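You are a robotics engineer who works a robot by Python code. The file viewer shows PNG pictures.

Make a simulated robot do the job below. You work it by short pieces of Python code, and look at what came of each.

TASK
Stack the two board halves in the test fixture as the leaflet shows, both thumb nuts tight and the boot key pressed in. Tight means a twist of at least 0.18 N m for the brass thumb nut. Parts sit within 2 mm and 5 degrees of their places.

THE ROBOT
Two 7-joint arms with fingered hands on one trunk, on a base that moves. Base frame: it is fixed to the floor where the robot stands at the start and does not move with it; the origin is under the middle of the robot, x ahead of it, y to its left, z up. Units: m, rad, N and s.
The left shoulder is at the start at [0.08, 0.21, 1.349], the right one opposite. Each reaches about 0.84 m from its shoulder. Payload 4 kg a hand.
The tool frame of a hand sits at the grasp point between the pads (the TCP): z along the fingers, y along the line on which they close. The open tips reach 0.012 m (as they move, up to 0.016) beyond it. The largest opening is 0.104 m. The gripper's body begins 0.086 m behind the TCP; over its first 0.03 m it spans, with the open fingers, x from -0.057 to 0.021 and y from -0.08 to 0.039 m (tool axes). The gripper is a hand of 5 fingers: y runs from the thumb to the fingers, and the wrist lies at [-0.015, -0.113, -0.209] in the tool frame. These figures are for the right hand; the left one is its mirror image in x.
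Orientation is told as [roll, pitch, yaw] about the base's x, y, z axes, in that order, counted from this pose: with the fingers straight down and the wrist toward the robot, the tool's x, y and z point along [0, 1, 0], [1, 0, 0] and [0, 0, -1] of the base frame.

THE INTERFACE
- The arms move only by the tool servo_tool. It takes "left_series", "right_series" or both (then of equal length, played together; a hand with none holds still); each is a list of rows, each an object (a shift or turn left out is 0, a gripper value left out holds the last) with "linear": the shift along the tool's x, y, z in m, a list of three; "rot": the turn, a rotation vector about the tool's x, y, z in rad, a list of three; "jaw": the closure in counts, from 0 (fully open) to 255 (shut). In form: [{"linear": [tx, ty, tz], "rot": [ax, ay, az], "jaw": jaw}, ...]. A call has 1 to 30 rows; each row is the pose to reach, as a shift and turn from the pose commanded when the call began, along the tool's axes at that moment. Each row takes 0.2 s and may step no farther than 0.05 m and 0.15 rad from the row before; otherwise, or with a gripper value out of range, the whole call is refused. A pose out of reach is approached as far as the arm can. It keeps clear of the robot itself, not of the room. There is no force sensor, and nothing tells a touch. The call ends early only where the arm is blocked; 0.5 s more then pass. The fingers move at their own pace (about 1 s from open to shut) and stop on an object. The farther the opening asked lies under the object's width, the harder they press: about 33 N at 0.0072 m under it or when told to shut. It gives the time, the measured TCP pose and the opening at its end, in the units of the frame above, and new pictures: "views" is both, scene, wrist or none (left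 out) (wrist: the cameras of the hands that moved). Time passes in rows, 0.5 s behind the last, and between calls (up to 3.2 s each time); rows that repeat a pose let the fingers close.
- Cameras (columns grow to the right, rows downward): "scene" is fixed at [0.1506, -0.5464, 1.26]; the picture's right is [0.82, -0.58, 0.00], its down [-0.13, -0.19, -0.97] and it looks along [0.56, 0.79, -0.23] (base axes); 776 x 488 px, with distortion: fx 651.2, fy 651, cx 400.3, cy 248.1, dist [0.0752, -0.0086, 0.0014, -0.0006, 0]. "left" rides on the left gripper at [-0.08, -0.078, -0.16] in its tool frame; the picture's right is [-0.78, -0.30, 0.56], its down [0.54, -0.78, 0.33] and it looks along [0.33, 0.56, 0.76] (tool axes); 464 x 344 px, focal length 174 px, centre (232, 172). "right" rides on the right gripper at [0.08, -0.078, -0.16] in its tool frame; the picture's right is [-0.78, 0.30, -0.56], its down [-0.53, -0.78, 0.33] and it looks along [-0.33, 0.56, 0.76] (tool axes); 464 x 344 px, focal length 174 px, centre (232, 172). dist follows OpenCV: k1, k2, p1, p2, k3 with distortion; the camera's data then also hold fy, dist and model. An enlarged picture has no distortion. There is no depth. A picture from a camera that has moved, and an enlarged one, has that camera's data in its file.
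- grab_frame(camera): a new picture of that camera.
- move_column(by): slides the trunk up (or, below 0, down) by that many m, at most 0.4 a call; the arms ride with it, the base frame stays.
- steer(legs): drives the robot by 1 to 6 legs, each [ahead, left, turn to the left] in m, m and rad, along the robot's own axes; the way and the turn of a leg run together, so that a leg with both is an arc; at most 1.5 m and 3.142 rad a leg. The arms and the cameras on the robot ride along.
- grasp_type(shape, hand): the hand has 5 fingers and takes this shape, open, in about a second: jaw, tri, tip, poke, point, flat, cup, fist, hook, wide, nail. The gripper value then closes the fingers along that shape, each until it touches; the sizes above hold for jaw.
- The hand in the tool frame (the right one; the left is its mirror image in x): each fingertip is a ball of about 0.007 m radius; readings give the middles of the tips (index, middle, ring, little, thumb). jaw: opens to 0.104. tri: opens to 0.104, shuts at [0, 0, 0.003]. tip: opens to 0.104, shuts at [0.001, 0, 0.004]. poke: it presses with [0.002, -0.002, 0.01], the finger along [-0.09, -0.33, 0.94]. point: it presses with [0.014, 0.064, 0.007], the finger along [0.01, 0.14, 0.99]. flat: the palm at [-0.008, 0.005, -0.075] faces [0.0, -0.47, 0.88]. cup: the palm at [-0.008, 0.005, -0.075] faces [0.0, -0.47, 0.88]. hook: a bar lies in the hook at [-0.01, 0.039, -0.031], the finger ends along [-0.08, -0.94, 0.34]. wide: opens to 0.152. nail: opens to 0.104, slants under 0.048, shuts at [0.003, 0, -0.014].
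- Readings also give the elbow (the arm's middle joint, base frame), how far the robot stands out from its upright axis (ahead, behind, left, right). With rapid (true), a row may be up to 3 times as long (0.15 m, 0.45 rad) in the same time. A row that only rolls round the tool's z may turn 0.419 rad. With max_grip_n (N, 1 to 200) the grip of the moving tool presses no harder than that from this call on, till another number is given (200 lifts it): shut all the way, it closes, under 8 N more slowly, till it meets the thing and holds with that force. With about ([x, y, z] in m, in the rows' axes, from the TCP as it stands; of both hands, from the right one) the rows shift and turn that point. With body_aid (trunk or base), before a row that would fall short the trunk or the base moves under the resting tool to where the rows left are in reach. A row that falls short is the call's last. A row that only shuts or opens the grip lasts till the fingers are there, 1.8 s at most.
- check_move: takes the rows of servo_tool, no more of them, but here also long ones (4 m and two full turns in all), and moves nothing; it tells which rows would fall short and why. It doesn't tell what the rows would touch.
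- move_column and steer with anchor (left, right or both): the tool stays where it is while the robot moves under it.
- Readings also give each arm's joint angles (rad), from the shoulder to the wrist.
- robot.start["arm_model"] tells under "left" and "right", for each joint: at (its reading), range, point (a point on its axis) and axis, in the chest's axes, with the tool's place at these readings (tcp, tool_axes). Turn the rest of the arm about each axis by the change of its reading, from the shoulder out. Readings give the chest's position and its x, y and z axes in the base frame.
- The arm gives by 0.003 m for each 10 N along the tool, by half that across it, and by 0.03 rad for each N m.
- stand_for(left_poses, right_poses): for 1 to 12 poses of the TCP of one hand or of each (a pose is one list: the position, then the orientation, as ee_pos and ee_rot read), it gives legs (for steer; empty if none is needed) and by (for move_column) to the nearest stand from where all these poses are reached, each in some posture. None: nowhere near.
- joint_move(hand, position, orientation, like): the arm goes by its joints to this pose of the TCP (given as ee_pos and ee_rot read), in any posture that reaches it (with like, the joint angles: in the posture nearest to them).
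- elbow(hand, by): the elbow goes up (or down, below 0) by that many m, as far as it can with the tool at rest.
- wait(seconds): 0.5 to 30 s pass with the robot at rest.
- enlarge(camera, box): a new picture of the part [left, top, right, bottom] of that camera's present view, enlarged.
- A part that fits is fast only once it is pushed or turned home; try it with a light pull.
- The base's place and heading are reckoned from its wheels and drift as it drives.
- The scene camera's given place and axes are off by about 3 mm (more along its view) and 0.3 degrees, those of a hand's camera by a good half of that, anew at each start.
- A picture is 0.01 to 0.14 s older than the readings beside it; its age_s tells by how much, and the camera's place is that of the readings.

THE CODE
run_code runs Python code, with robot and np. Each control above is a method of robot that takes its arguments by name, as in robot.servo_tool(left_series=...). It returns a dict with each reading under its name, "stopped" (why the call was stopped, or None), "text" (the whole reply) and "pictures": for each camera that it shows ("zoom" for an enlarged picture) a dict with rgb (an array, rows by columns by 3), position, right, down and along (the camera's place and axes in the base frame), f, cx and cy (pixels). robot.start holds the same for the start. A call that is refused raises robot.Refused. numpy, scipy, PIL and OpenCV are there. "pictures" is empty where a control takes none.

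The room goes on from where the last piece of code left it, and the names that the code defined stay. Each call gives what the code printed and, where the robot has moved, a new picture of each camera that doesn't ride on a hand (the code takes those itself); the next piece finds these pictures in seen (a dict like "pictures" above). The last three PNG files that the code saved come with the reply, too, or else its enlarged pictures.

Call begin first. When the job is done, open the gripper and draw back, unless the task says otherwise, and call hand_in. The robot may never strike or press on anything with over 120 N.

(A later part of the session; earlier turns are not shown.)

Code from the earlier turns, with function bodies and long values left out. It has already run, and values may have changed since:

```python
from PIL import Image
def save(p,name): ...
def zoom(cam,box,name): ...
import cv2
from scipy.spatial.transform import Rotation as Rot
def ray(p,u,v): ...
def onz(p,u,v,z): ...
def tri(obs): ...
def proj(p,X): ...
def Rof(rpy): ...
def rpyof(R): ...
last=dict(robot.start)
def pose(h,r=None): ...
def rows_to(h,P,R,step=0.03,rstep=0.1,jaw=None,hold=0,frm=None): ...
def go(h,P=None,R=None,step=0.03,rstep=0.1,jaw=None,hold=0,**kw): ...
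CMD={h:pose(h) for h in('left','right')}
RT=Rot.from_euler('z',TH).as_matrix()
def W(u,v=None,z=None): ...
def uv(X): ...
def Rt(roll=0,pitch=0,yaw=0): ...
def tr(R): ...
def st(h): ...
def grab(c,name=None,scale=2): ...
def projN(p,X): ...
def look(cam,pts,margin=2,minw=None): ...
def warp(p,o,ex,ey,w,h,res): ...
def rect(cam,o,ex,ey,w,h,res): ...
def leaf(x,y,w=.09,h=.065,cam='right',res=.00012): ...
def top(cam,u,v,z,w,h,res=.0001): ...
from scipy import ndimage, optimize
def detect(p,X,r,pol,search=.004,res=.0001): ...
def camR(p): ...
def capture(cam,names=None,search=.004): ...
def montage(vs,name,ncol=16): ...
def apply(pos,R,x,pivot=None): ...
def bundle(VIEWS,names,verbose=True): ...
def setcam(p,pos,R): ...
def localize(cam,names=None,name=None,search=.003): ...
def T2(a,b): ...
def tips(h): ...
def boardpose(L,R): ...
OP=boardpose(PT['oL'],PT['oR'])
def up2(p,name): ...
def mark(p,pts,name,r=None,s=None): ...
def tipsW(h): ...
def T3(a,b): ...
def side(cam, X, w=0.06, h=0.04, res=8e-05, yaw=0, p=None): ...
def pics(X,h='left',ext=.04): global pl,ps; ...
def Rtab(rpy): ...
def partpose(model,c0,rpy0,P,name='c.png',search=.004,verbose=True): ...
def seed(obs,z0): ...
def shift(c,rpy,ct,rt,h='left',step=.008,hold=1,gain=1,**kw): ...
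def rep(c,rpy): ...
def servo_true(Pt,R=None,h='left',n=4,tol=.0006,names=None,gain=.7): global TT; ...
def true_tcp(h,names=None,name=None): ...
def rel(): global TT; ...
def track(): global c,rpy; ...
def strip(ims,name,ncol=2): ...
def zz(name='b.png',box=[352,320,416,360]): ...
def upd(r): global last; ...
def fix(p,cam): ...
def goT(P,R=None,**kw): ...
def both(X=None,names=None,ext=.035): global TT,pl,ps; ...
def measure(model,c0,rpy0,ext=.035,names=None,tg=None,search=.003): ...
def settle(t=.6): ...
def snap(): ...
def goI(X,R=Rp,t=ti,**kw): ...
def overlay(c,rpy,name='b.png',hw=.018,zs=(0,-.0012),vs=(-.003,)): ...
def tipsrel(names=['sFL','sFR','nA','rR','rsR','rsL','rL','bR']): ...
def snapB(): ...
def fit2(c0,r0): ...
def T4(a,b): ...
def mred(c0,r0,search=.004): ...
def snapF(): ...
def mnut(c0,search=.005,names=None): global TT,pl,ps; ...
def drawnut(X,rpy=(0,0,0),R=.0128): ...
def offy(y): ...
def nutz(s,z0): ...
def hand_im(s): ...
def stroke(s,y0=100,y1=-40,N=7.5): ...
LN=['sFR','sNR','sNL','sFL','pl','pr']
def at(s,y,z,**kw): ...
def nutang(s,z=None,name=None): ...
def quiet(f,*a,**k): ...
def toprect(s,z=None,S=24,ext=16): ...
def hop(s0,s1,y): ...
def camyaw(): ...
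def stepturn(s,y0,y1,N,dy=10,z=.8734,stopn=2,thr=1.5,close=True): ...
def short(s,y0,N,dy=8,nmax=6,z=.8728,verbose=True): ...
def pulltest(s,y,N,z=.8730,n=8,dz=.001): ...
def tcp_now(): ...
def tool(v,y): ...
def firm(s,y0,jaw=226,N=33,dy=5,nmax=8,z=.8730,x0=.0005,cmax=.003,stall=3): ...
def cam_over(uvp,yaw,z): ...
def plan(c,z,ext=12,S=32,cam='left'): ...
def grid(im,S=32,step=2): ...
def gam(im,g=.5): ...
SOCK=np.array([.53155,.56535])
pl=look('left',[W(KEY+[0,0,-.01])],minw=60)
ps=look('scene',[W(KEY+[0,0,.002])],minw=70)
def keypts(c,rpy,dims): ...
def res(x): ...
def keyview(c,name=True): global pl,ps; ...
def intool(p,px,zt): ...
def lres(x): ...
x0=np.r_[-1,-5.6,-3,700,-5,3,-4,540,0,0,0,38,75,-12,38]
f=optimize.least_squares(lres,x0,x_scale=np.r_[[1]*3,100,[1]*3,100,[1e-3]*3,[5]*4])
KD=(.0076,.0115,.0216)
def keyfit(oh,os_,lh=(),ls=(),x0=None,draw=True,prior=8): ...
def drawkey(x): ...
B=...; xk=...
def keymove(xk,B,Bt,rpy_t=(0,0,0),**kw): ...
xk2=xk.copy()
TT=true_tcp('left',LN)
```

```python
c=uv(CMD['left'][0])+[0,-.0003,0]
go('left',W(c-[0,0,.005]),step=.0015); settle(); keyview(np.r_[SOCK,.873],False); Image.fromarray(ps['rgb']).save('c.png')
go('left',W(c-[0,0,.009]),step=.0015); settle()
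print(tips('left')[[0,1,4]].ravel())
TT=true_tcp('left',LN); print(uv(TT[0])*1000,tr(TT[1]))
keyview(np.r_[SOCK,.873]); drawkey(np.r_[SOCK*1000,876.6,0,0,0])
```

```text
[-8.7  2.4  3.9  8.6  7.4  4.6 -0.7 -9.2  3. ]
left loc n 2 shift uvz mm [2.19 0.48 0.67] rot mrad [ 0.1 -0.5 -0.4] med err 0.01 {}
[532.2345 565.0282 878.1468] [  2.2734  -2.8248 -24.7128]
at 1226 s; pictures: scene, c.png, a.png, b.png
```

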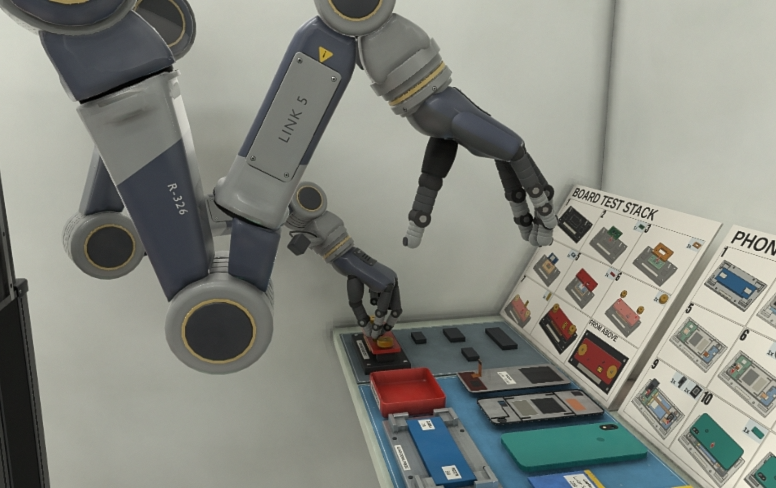

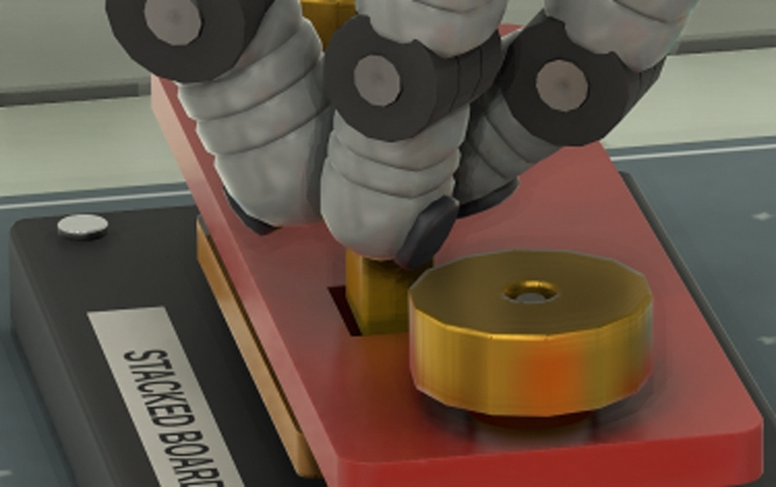

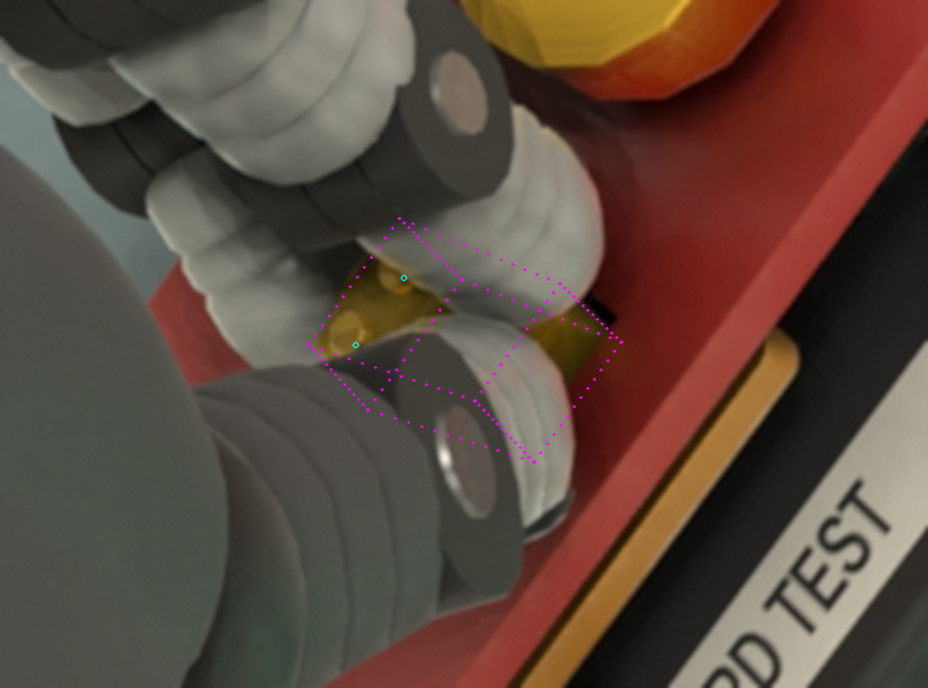

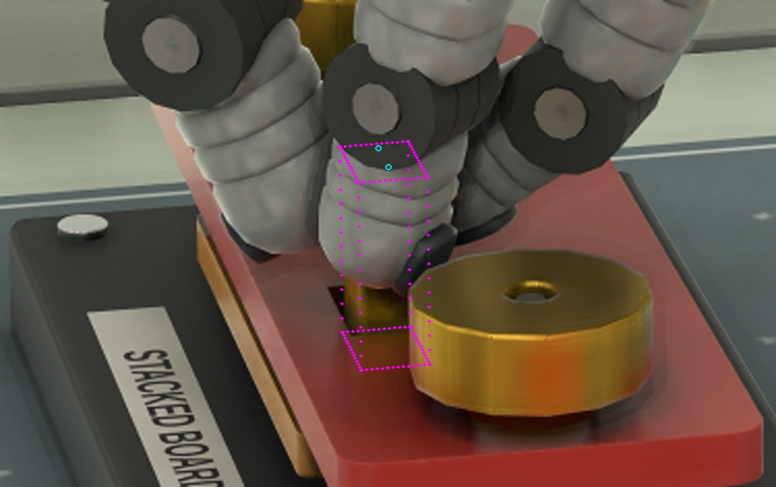

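```python
c=uv(CMD['left'][0])+[-.0001,.0002,0]
def inhand(): return robot.enlarge(camera='left',box=[222,185,262,215])['pictures']['zoom']['rgb']
ims=[inhand()]; ims2=[]
for k in(1,2,3,4):
    go('left',W(c-[0,0,.001*k]),step=.0007); settle()
    TT=quiet(true_tcp,'left',LN); print(k,(uv(TT[0])*1000).round(2),'lag',((uv(TT[0])-uv(CMD['left'][0]))*1000).round(2),tips('left')[[0,1,4]].ravel())
    ims.append(inhand()); ims2.append(look('scene',[W(np.r_[SOCK,.867])],minw=50)['rgb'][100:400,150:600])
strip(ims,'a.png',3); strip(ims2,'b.png',2)
```

```text
1 [532.05 564.72 876.06] lag [-1.23 -1.99  0.78] [-8.7  2.4  3.9  8.6  7.4  4.6 -0.7 -9.2  3. ]
2 [531.96 564.99 875.74] lag [-1.32 -1.73  1.46] [-8.7  2.4  3.9  8.6  7.4  4.6 -0.7 -9.2  3. ]
3 [531.94 565.22 875.6 ] lag [-1.34 -1.49  2.32] [-8.7  2.4  3.9  8.6  7.4  4.6 -0.7 -9.2  3. ]
4 [531.85 565.17 874.93] lag [-1.42 -1.54  2.65] [-7.1  1.1  3.3  9.3  5.9  3.5  0.8 -9.2  2.6]
at 1231 s; pictures: scene, a.png, b.png
```

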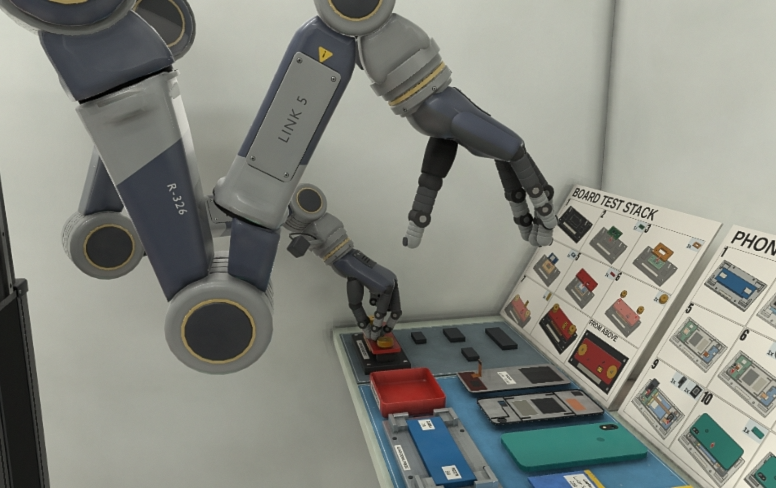

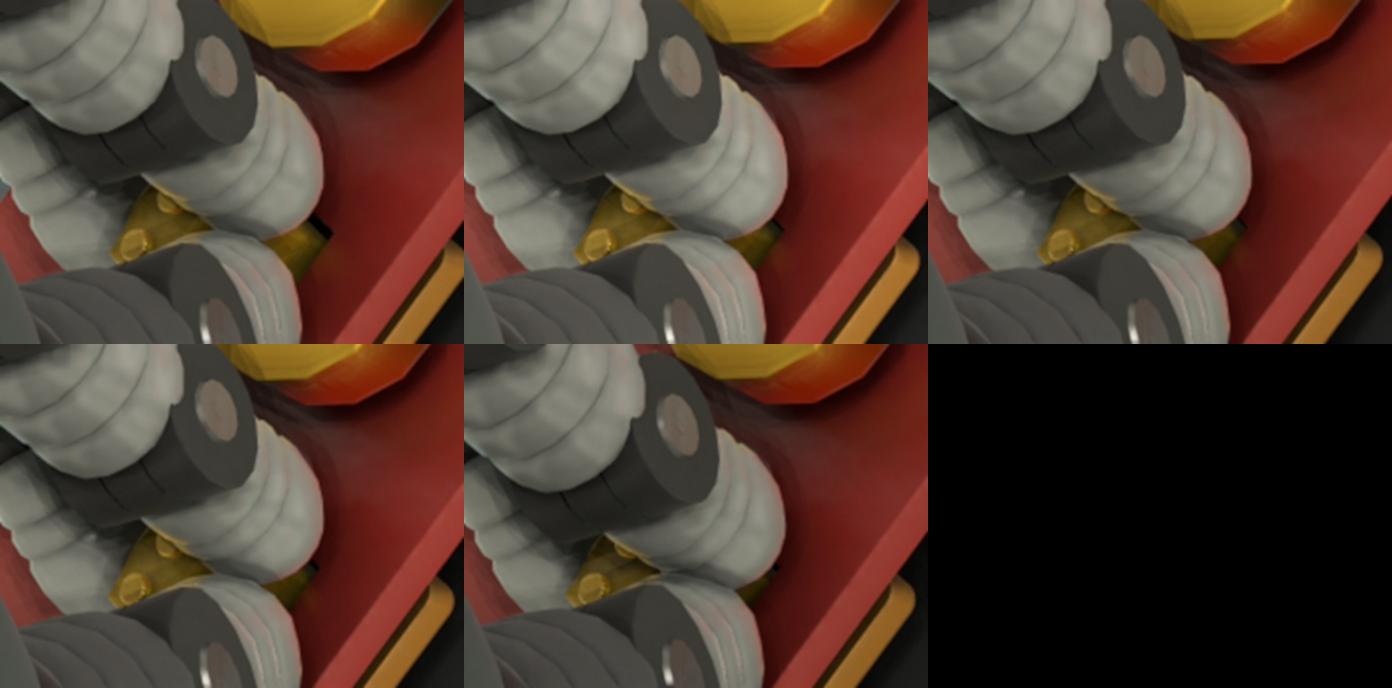

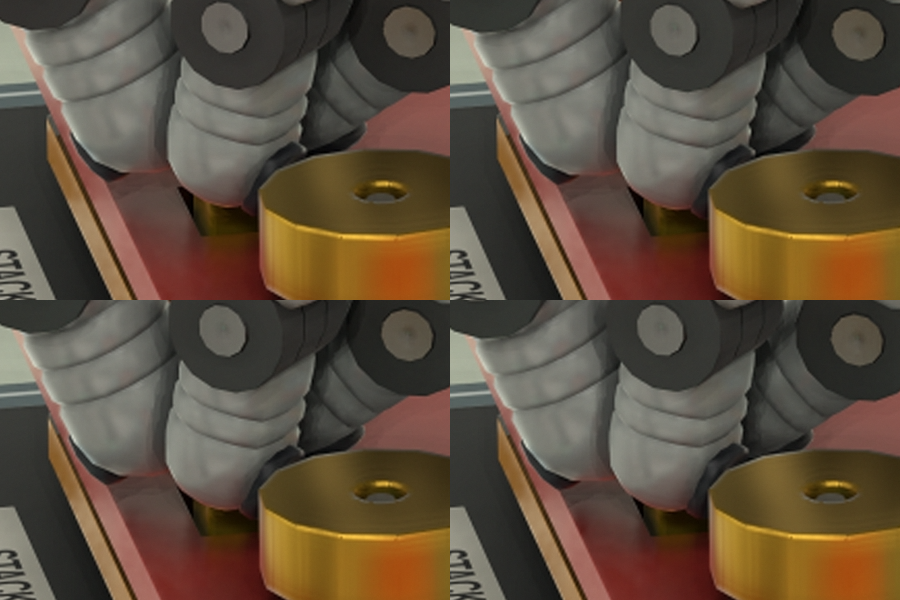

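```python
go('left',W(c-[0,0,.0028]),step=.0007); settle()
go('left',jaw=234,hold=2); settle()
print(tips('left')[[0,1,4]].ravel(),last['left_finger_gap'])
TT=true_tcp('left',LN); print(uv(TT[0])*1000,tr(TT[1]))
keyview(np.r_[SOCK,.873]); drawkey(np.r_[SOCK*1000,874.8,0,0,0])
```

```text
[ -8.2  10.4   4.1   9.1  11.1   4.3   0.7 -12.6   2.4] 0.0083
left loc n 3 shift uvz mm [ 2.74 -0.39  0.86] rot mrad [ 0.9 -0.3 -0.6] med err 0.05 {'pr': 1.91}
[532.7114 566.3982 875.0013] [  2.335   -2.8186 -24.6344]
at 1235 s; pictures: scene, a.png, b.png
```

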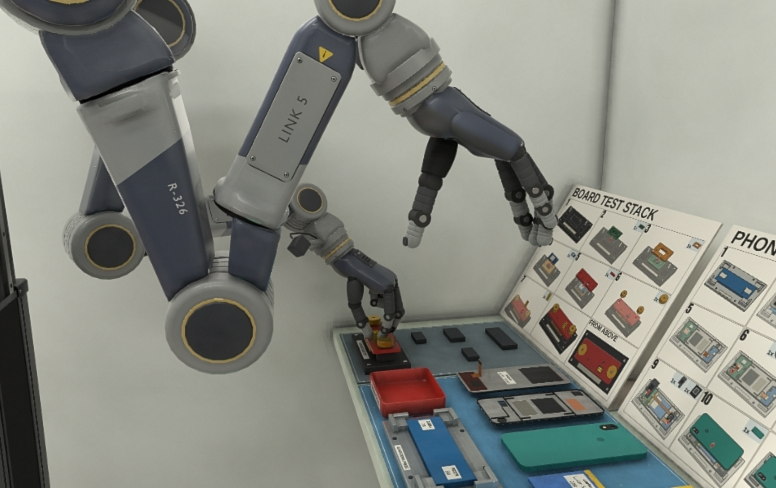

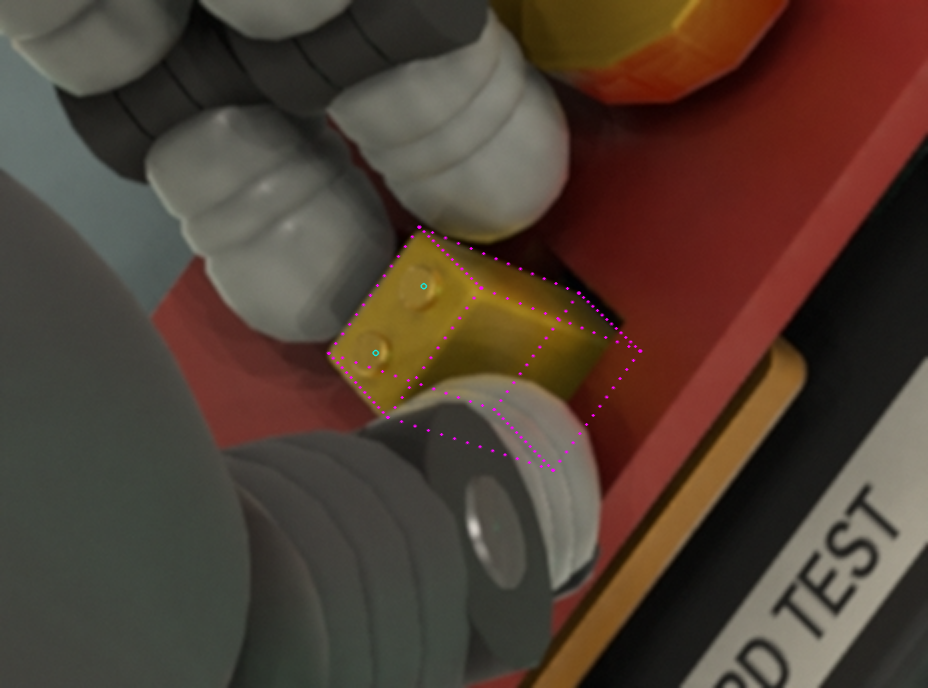

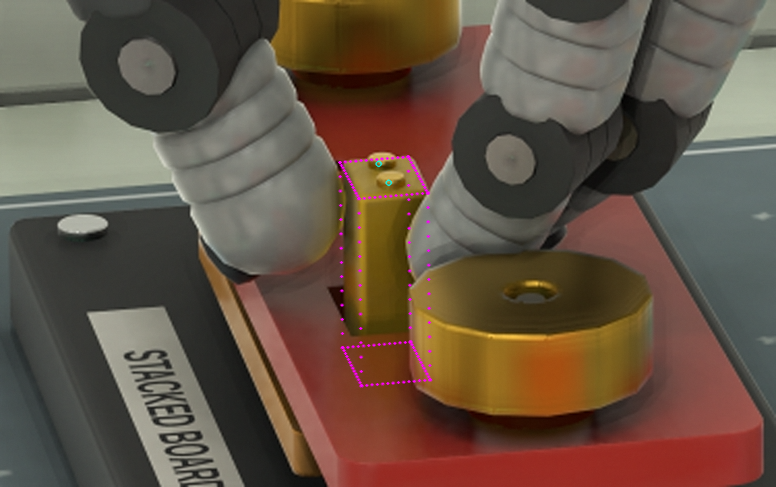

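```python
c=uv(CMD['left'][0])
go('left',W(c+[0,0,.016]),step=.002)
go('left',W(c+[0,0,.03]),Rt(0,0,0),step=.004,rstep=.06); settle()
TT=true_tcp('left',LN); print(uv(TT[0])*1000,tr(TT[1]))
def keydots():
    global pl,ps
    quiet(localize,'left',LN)
    keyview(np.r_[SOCK,.873],False)
    return pl,ps
keydots(); kref=ps['rgb'].copy(); drawkey(np.r_[SOCK*1000,874.8,0,0,0])
```

```text
left loc n 4 shift uvz mm [ 1.01 -0.09  0.08] rot mrad [-0.9 -0.4  0.2] med err 0.06 {'pr': 0.21}
[531.4451 565.5062 904.6343] [-0.1008 -0.1882 -0.1109]
at 1240 s; pictures: scene, a.png, b.png
```

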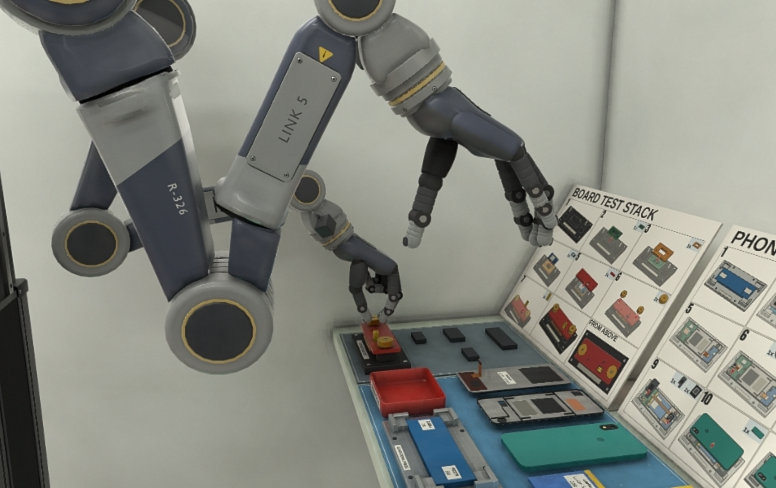

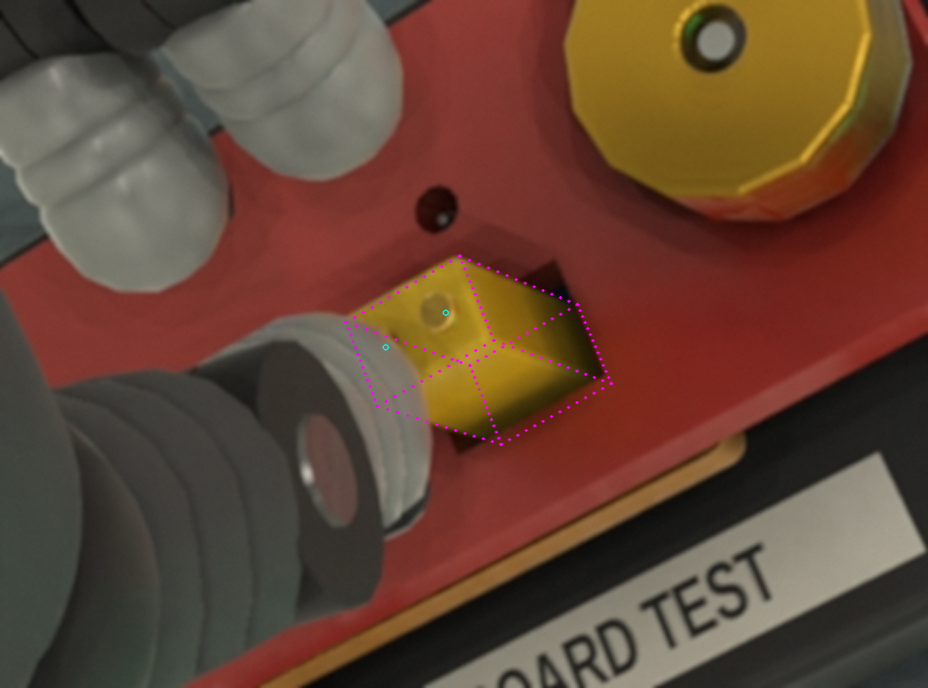

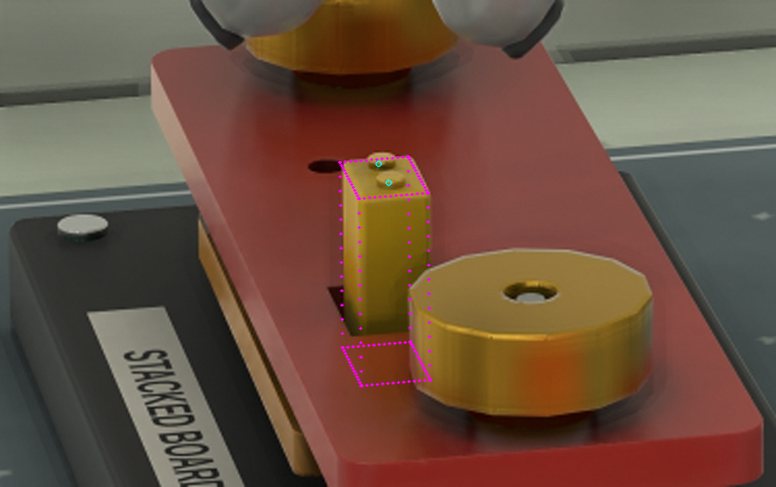

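```python
go('left',W([.533,.567,.94]),step=.01)
r=upd(robot.grasp_type(shape='poke',hand='left')); print(tips('left'),last['left_finger_gap'])
d=np.array([.09,-.33,.94]); d/=np.linalg.norm(d)
R0=Rt(0,0,0); a=R0@d; ax=np.cross(a,[0,0,-1.]); Rp=Rot.from_rotvec(ax/np.linalg.norm(ax)*np.arcsin(np.linalg.norm(ax))).as_matrix()@R0
print(tr(Rp))
TIP=np.array([-.002,-.002,.010])
def poke_at(P,**kw): return go('left',W(np.array(P)-OP)-Rp@TIP,Rp,**kw)
OP=np.array([-.001,-.0015,.0008])
poke_at(np.r_[SOCK,.92],step=.005,rstep=.05)
poke_at(np.r_[SOCK,.888],step=.005); settle()
print(tips('left'),last['stands out'])
TT=true_tcp('left',LN); print('tip',uv(TT[0]+TT[1]@TIP)*1000,'ball',uv(TT[0]+TT[1]@tips('left')[0]/1000)*1000)
pl=look('left',[W(np.r_[SOCK,.882])],minw=70); up2(pl,'a.png'); ps=look('scene',[W(np.r_[SOCK,.885])],minw=80); save(ps,'b.png')
```

```text
[[ -1.5   7.2   5. ]
 [  8.3  -3.8 -43.8]
 [ 25.   -5.9 -52.5]
 [ 38.3  -9.2 -56.2]
 [-10.1   2.2 -39.2]] 0.0001
[ -5.4691 -19.2628   0.9288]
[[ -2.3  -0.2   2.7]
 [  8.3  -4.5 -46.6]
 [ 25.   -6.7 -54.7]
 [ 37.   -8.8 -60.6]
 [ -6.4  -3.4 -40.8]] [0.486, 0.27, 0.321, 0.288]
left loc n 3 shift uvz mm [ 1.08 -0.48  0.25] rot mrad [ 1.1 -0.5 -0.3] med err 0.07 {}
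tip [529.6178 565.0374 887.8875] ball [528.9282 565.4399 895.3696]
at 1247 s; pictures: scene, a.png, b.png
```

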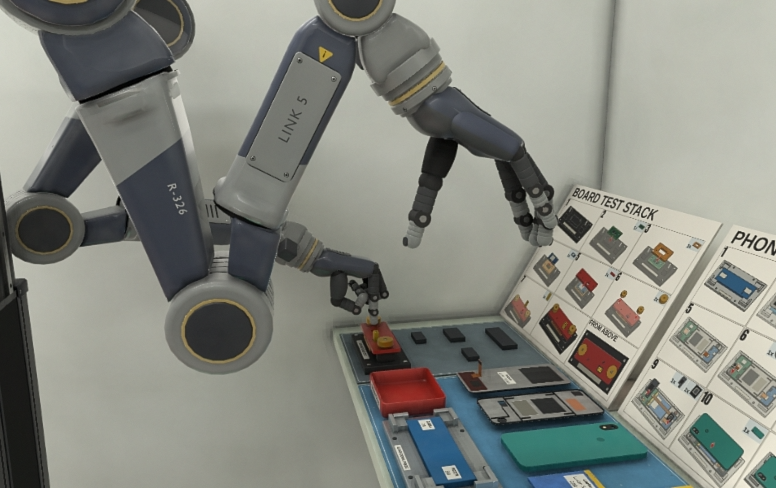

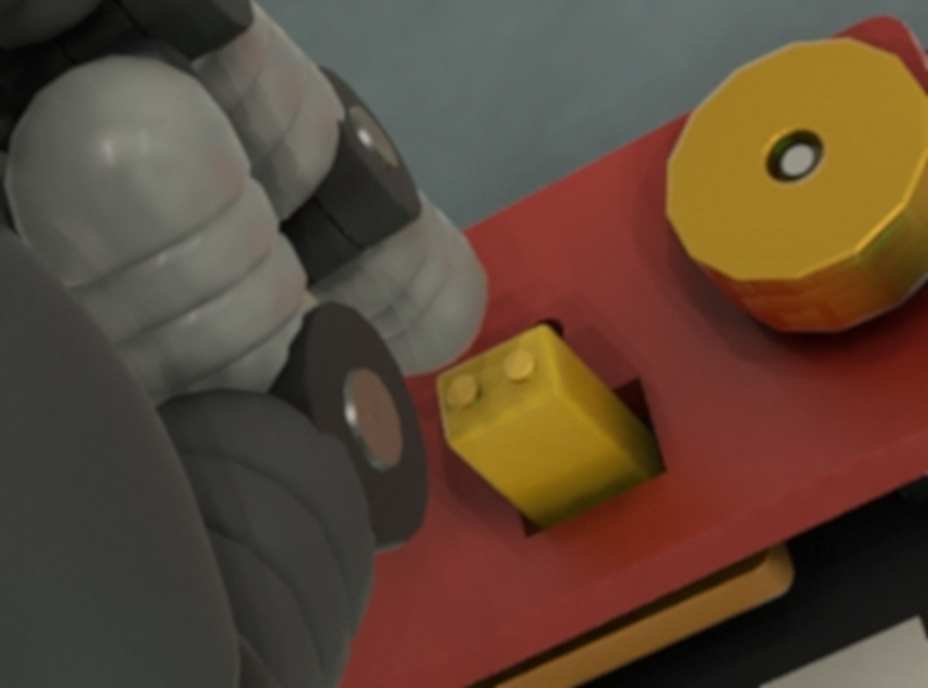

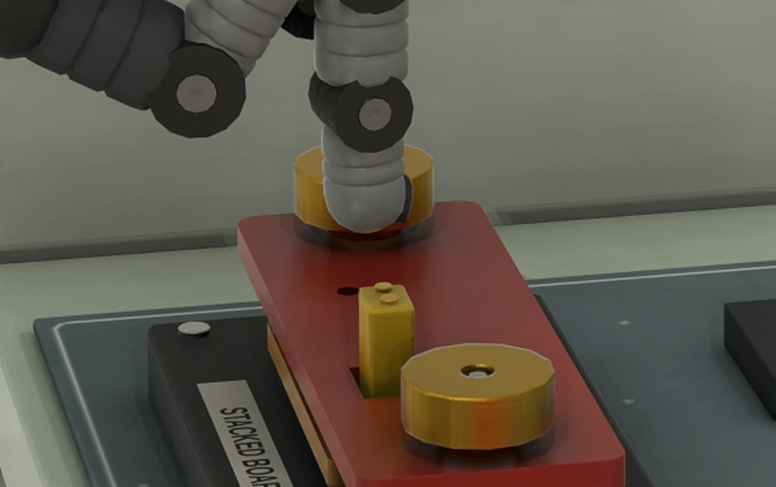

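```python
def tri2(h,s_,x0):
    f=optimize.least_squares(lambda X:np.r_[projN(pl,W(X/1000))*2-h,(projN(ps,W(X/1000))-s_)*1.5],x0); return f.x,np.abs(f.fun).max()
ball,e=tri2((404,293),(364,193),np.array([529,565,895.])); print(ball,e)
d1,e1=tri2((461,389),(383,285),np.array([531,568,876.])); d2,e2=tri2((519,364),(389,298),np.array([531,562,876.])); print(d1,e1,d2,e2)
KT=(d1+d2)/2
c=uv(CMD['left'][0]); e=(np.r_[KT[:2],KT[2]+7.2+2.5]-ball)/1000; print(e*1000)
go('left',W(c+[e[0],e[1],0]),step=.002); go('left',W(c+e),step=.003); settle()
TT=true_tcp('left',LN); print('ball',uv(TT[0]+TT[1]@tips('left')[0]/1000)*1000, 'lag',(uv(TT[0])-uv(CMD['left'][0]))*1000)
pl=look('left',[W(np.r_[SOCK,.878])],minw=60); up2(pl,'a.png'); ps=look('scene',[W(np.r_[SOCK,.875])],minw=50); save(ps,'b.png')
```

```text
[527.8107 563.8197 894.7693] 0.006932304464015715
[531.8021 568.6977 876.0459] 0.1619269712105904 [531.6836 562.8153 875.7493] 0.46513385584890443
[ 3.9321  1.9368 -9.1717]
left loc n 3 shift uvz mm [-0.01  0.64 -1.7 ] rot mrad [ 1.  -0.1 -0.5] med err 0.05 {}
ball [533.8266 568.063  886.6143] lag [-1.927  -1.0997  1.099 ]
at 1249 s; pictures: scene, a.png, b.png
```

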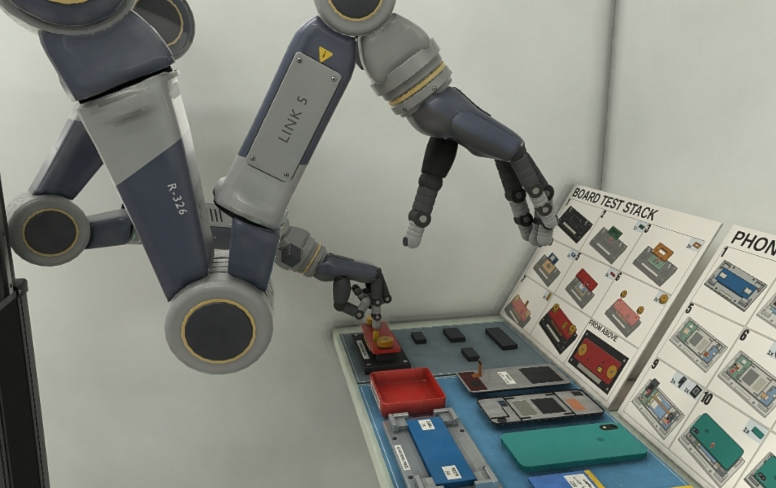

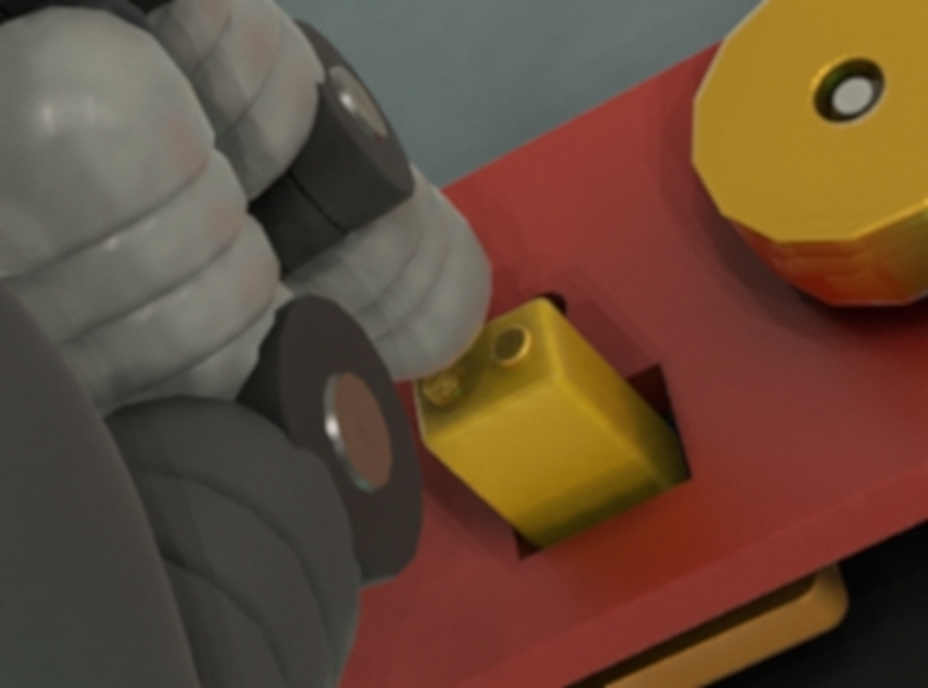

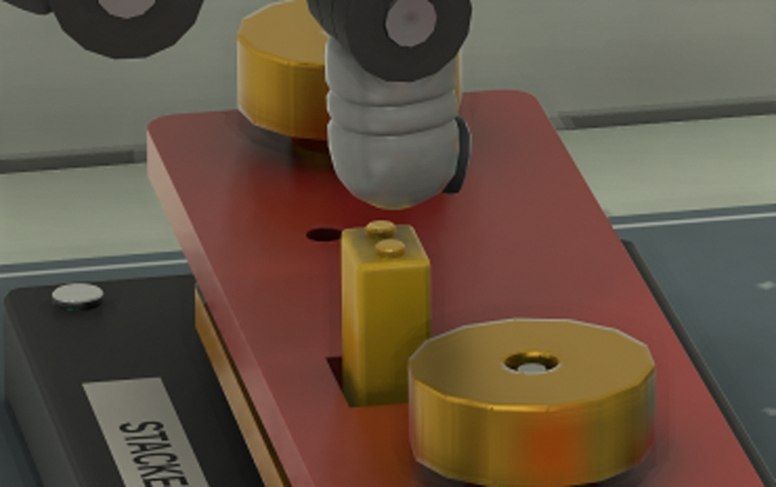

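```python
c=uv(CMD['left'][0])+[-.0008,-.0007,0]
go('left',W(c-[0,0,.001]),step=.001); settle()
ims=[]
def pstep(k):
    go('left',W(c-[0,0,.001*k]),step=.0007); settle()
    TT=quiet(true_tcp,'left',LN); t=tips('left')[0]
    print(k,'tcp',(uv(TT[0])*1000).round(2),'lag',((uv(TT[0])-uv(CMD['left'][0]))*1000).round(2),t)
    ims.append(look('scene',[W(np.r_[SOCK,.875])],minw=50)['rgb'][60:430,260:520])
for k in(2,3,4,5,6,7): pstep(k)
strip(ims,'a.png',6)
```

```text
2 tcp [531.81 570.38 886.97] lag [-2.49 -0.63  1.07] [-2.3 -0.2  2.7]
3 tcp [531.95 569.71 886.23] lag [-2.35 -1.3   1.33] [-2.3 -0.2  2.7]
4 tcp [531.79 570.28 884.93] lag [-2.51 -0.73  1.03] [-2.3 -0.2  2.7]
5 tcp [531.45 569.9  884.35] lag [-2.85 -1.11  1.44] [-1.7 -0.1  3. ]
6 tcp [531.46 570.22 883.29] lag [-2.84 -0.79  1.38] [-2.2  0.2  3.1]
7 tcp [532.04 570.24 883.  ] lag [-2.26 -0.77  2.1 ] [-2.2  0.2  3.1]
at 1258 s; pictures: scene, a.png
```

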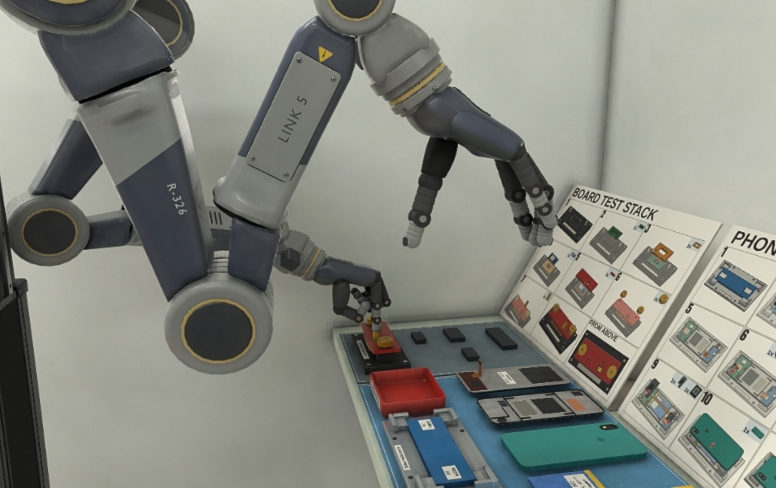

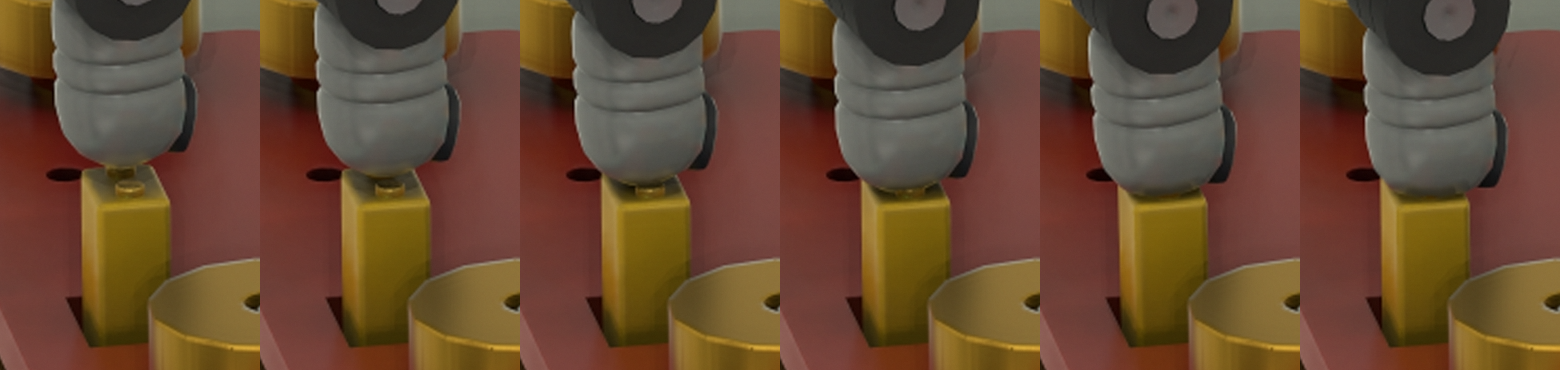

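```python
ims=ims[-1:]
for k in(8,9,10,11,12): pstep(k)
strip(ims,'a.png',6)
```

```text
8 tcp [531.94 570.21 882.89] lag [-2.36 -0.8   2.99] [-2.3  0.8  3. ]
9 tcp [532.32 570.21 882.58] lag [-1.99 -0.8   3.67] [-2.3  0.8  3. ]
10 tcp [532.32 570.23 882.59] lag [-1.98 -0.78  4.68] [-2.3  0.8  3. ]
11 tcp [532.47 570.22 882.25] lag [-1.83 -0.79  5.35] [-2.3  0.8  3. ]
12 tcp [532.58 570.43 882.04] lag [-1.72 -0.58  6.13] [-3.1  0.3  3.2]
at 1264 s; pictures: scene, a.png
```

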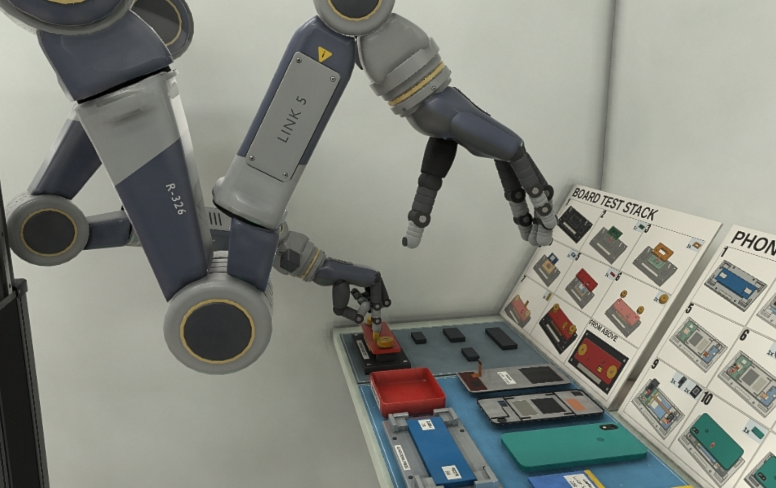

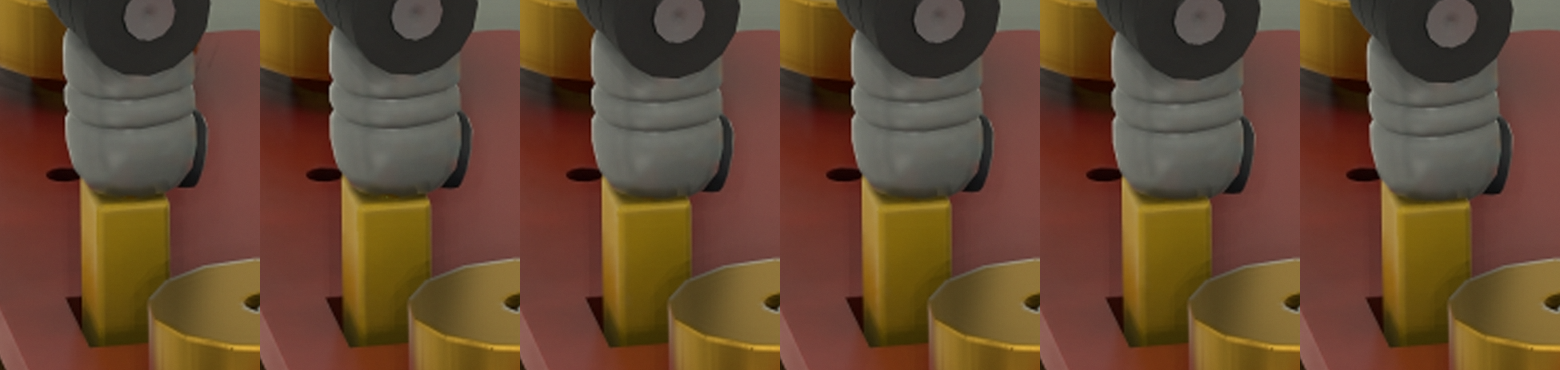

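```python
ims=ims[-1:]
for k in(13,14,15): pstep(k)
settle(1.0)
go('left',W(c-[0,0,.007]),step=.002); 
go('left',W(c+[0,0,.006]),step=.002); settle()
quiet(localize,'left',LN)
pl=look('left',[W(np.r_[SOCK,.878])],minw=60); ps=look('scene',[W(np.r_[SOCK,.875])],minw=50); ims.append(ps['rgb'][60:430,260:520])
strip(ims,'c.png',5)
keydots(); drawkey(np.r_[SOCK*1000,874.8,0,0,0]); kaft=ps['rgb'].copy()
def shiftof(a,b,box):
    l,t,r,bb=box; g=lambda x:cv2.cvtColor(x,cv2.COLOR_RGB2GRAY).astype(np.float32)
    M=np.eye(2,3,dtype=np.float32); m=np.zeros(a.shape[:2],np.uint8); m[t:bb,l:r]=1
    cc,M=cv2.findTransformECC(g(a),g(b),M,cv2.MOTION_TRANSLATION,(3,100,1e-6),m,3); return M[:,2].round(2),round(cc,3)
print('key top shift px (9.5 px/mm)',shiftof(kref,kaft,(335,145,440,215)),'nut',shiftof(kref,kaft,(480,260,660,420)))
```

```text
13 tcp [532.41 570.18 882.03] lag [-1.89 -0.83  7.12] [-1.4  1.4  2.8]
14 tcp [532.39 570.19 882.04] lag [-1.91 -0.82  8.13] [-1.4  1.4  2.8]
15 tcp [533.42 570.2  881.74] lag [-0.89 -0.81  8.84] [-2.6  0.3  2.9]
key top shift px (9.5 px/mm) (array([-7.14,  0.7 ], dtype=float32), 0.989) nut (array([-0.  , -0.05], dtype=float32), 0.994)
at 1272 s; pictures: scene, c.png, a.png, b.png
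```

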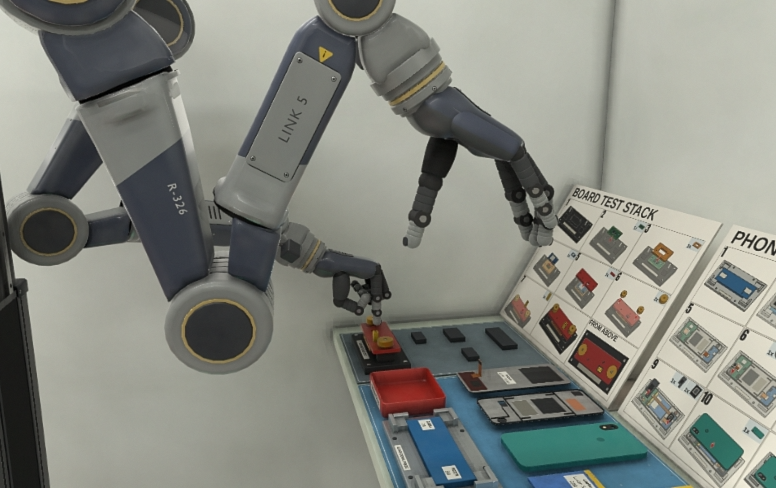

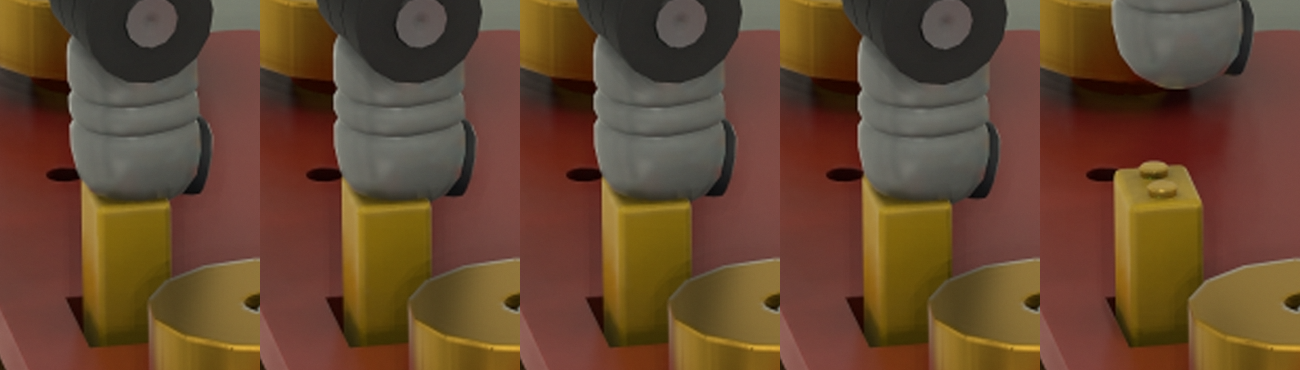

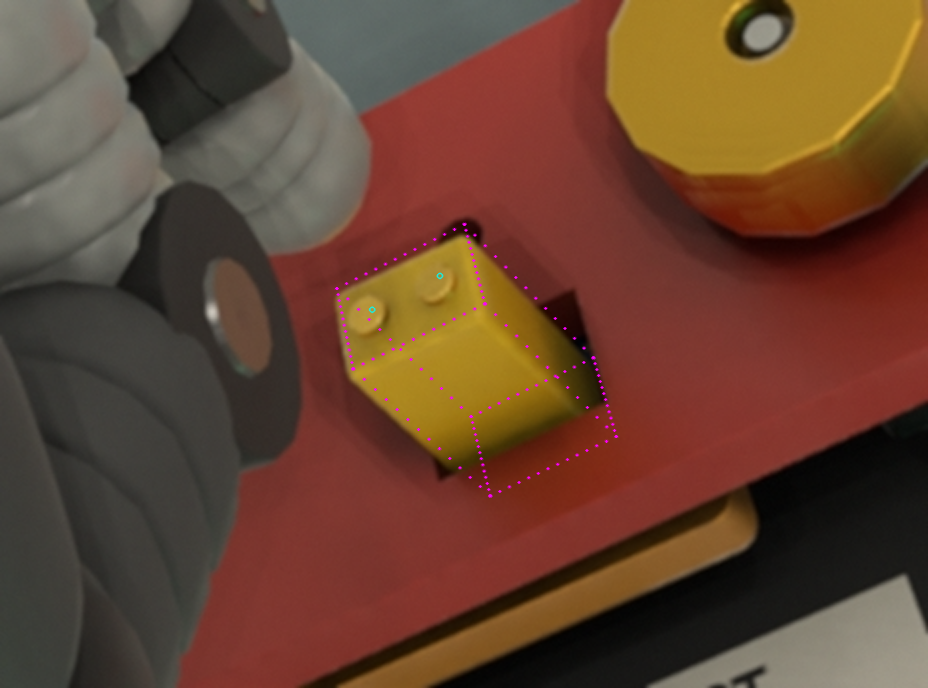

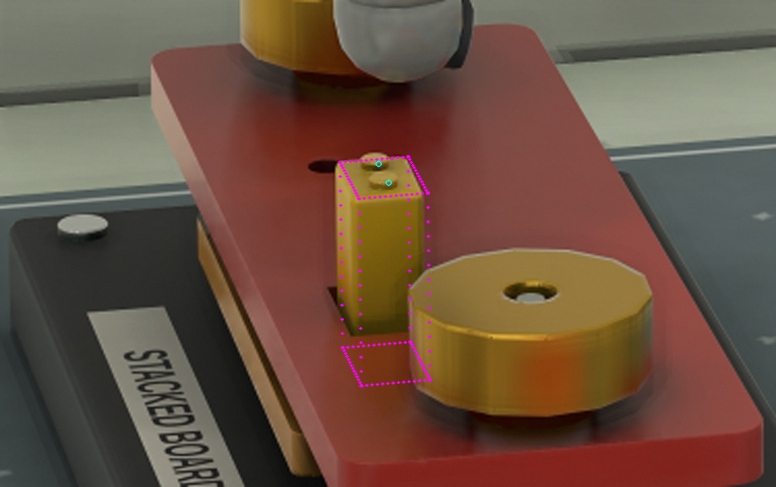

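```python
def lres(x):
    P=np.r_[x[:11],1].reshape(3,4); a,b,zb,zk,zs=x[11:]
    pts=[((30,-68,zs),(1061,174)),((-30,-68,zs),(1110,469)),((-30,68,zs),(349,882)),((0,-54,35.2),(903,222)),((0,54,35.2),(278,588)),((-8.9,23,22.7),(498,580)),
     ((-a,b,0),(328,940)),((-a,-b,0),(1170,485)),((a,-b,0),(1112,108)),((-a,b,zb),(362,986)),((-a,-b,zb),(1201,540)),((a,-b,zb),(1150,182)),
     ((-15.4,-14.65,22.7),(720,489)),((-15.4,-29.35,22.7),(808,437)),((-4.6,-29.35,22.7),(797,388)),
     ((-6.2,-16.25,zk),(673,376)),((-6.2,-27.75,zk),(745,338)),((-13.8,-27.75,zk),(753,374)),((-13.8,-16.25,zk),(686,411))]
    r=[]
    for X,q in pts:
        h=P@np.r_[X,1]; r+=list(h[:2]/h[2]-q)
    return np.array(r)
f=optimize.least_squares(lres,np.r_[x0,1],x_scale=np.r_[[1]*3,100,[1]*3,100,[1e-3]*3,[5]*5]); print(f.x[11:].round(2),'body top z',837.3+f.x[14],f.fun.round(1))
go('left',W([.533,.567,.93]),Rt(0,0,0),step=.006,rstep=.05)
r=upd(robot.grasp_type(shape='tip',hand='left'))
go('left',jaw=205,hold=3,max_grip_n=4); settle()
go('left',W(np.r_[SOCK,.893]-offy(0)),step=.008); settle()
print(tips('left'),last['left_finger_gap'])
TT=true_tcp('left',LN); print(uv(TT[0])*1000)
pl=look('left',[W(np.r_[SOCK,.882])],minw=70); up2(pl,'a.png'); ps=look('scene',[W(np.r_[SOCK,.88])],minw=70); save(ps,'b.png')
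```

```text
[ 37.58  76.   -13.45  37.26   1.76] body top z 874.5644275059587 [-0.2  0.2 -0.4 -0.5  1.1 -0.1  1.3 -0.7 -1.   0.4  0.2  0.8 -2.2 -1.6 -1.5 -0.9  0.1  3.7  1.7  0.9  1.7  1.6  0.  -3.9  0.4 -1.  -1.4  2.2 -2.5
  0.6  3.1  0.2 -0.5 -1.7  0.5 -1.3 -0.3  0.9]
[[ -0.3  17.2   4.1]
 [  8.3  -4.5 -46.6]
 [ 25.   -6.7 -54.7]
 [ 35.5  -8.6 -62.1]
 [ -0.5 -17.8   2.7]] 0.0185
left loc n 4 shift uvz mm [ 0.09  0.8  -0.19] rot mrad [-0.3  0.4 -0.7] med err 0.05 {}
[529.3496 565.8064 894.2619]
at 1280 s; pictures: scene, a.png, b.png
```

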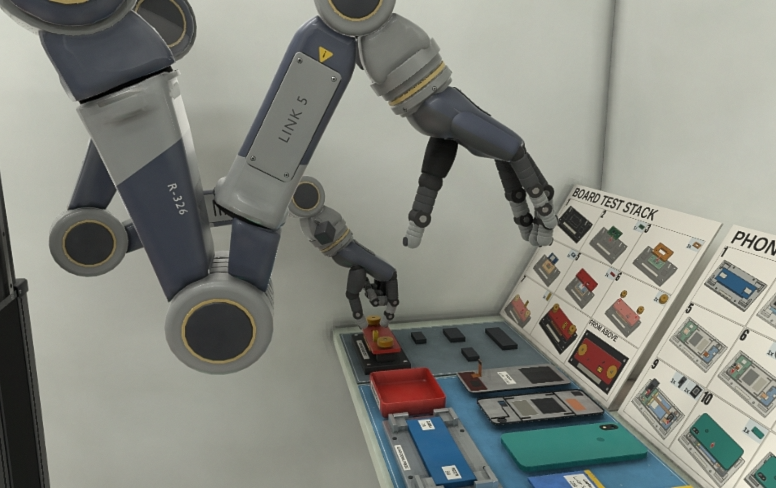

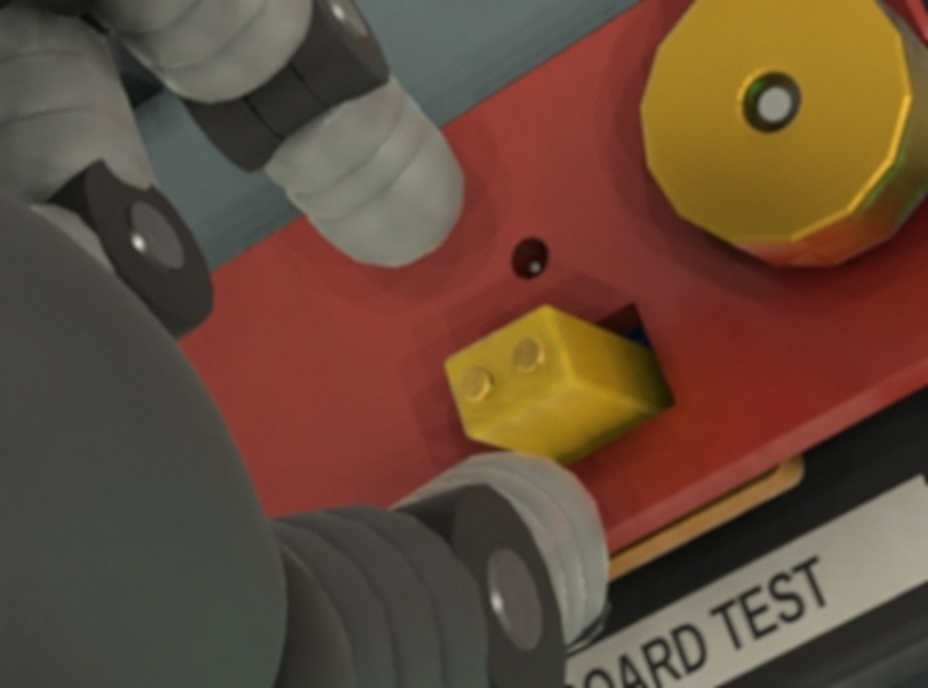

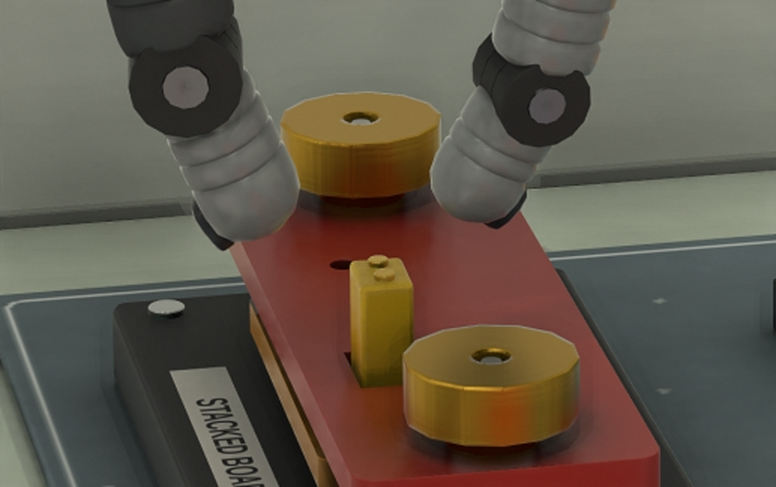

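```python
bi,e1=tri2((381,184),(478,176),np.array([546,565,890.])); bt,e2=tri2((525,535),(253,193),np.array([512,565,890.])); print(bi,e1,bt,e2)
d1,e1=tri2((476,383),(377,260),np.array([531,568,876.])); d2,e2=tri2((527,354),(384,274),np.array([531,562,876.])); print(d1,e1,d2,e2)
KT=(d1+d2)/2; mid=(bi+bt)/2
c=uv(CMD['left'][0]); e=(np.r_[KT[:2],871.0]-mid)/1000; print(e*1000)
go('left',W(c+[e[0],e[1],0]),step=.002); go('left',W(c+e),step=.004); settle()
TT=true_tcp('left',LN); print(uv(TT[0])*1000)
keyview(np.r_[SOCK,.873]); kpre=ps['rgb'].copy()
```

```text
[545.8282 564.3507 889.4527] 0.8530637602182765 [511.2143 562.3842 890.2448] 0.0656854006626304
[531.0041 568.6158 875.7834] 0.5577815837076514 [531.0266 562.9851 875.5986] 0.5441375456356639
[  2.4941   2.433  -18.8487]
left loc n 4 shift uvz mm [ 1.13 -0.18 -0.2 ] rot mrad [-0.2  0.1  0.8] med err 0.04 {'pr': 0.69}
[532.0971 569.1888 874.9703]
at 1283 s; pictures: scene, a.png, b.png
```

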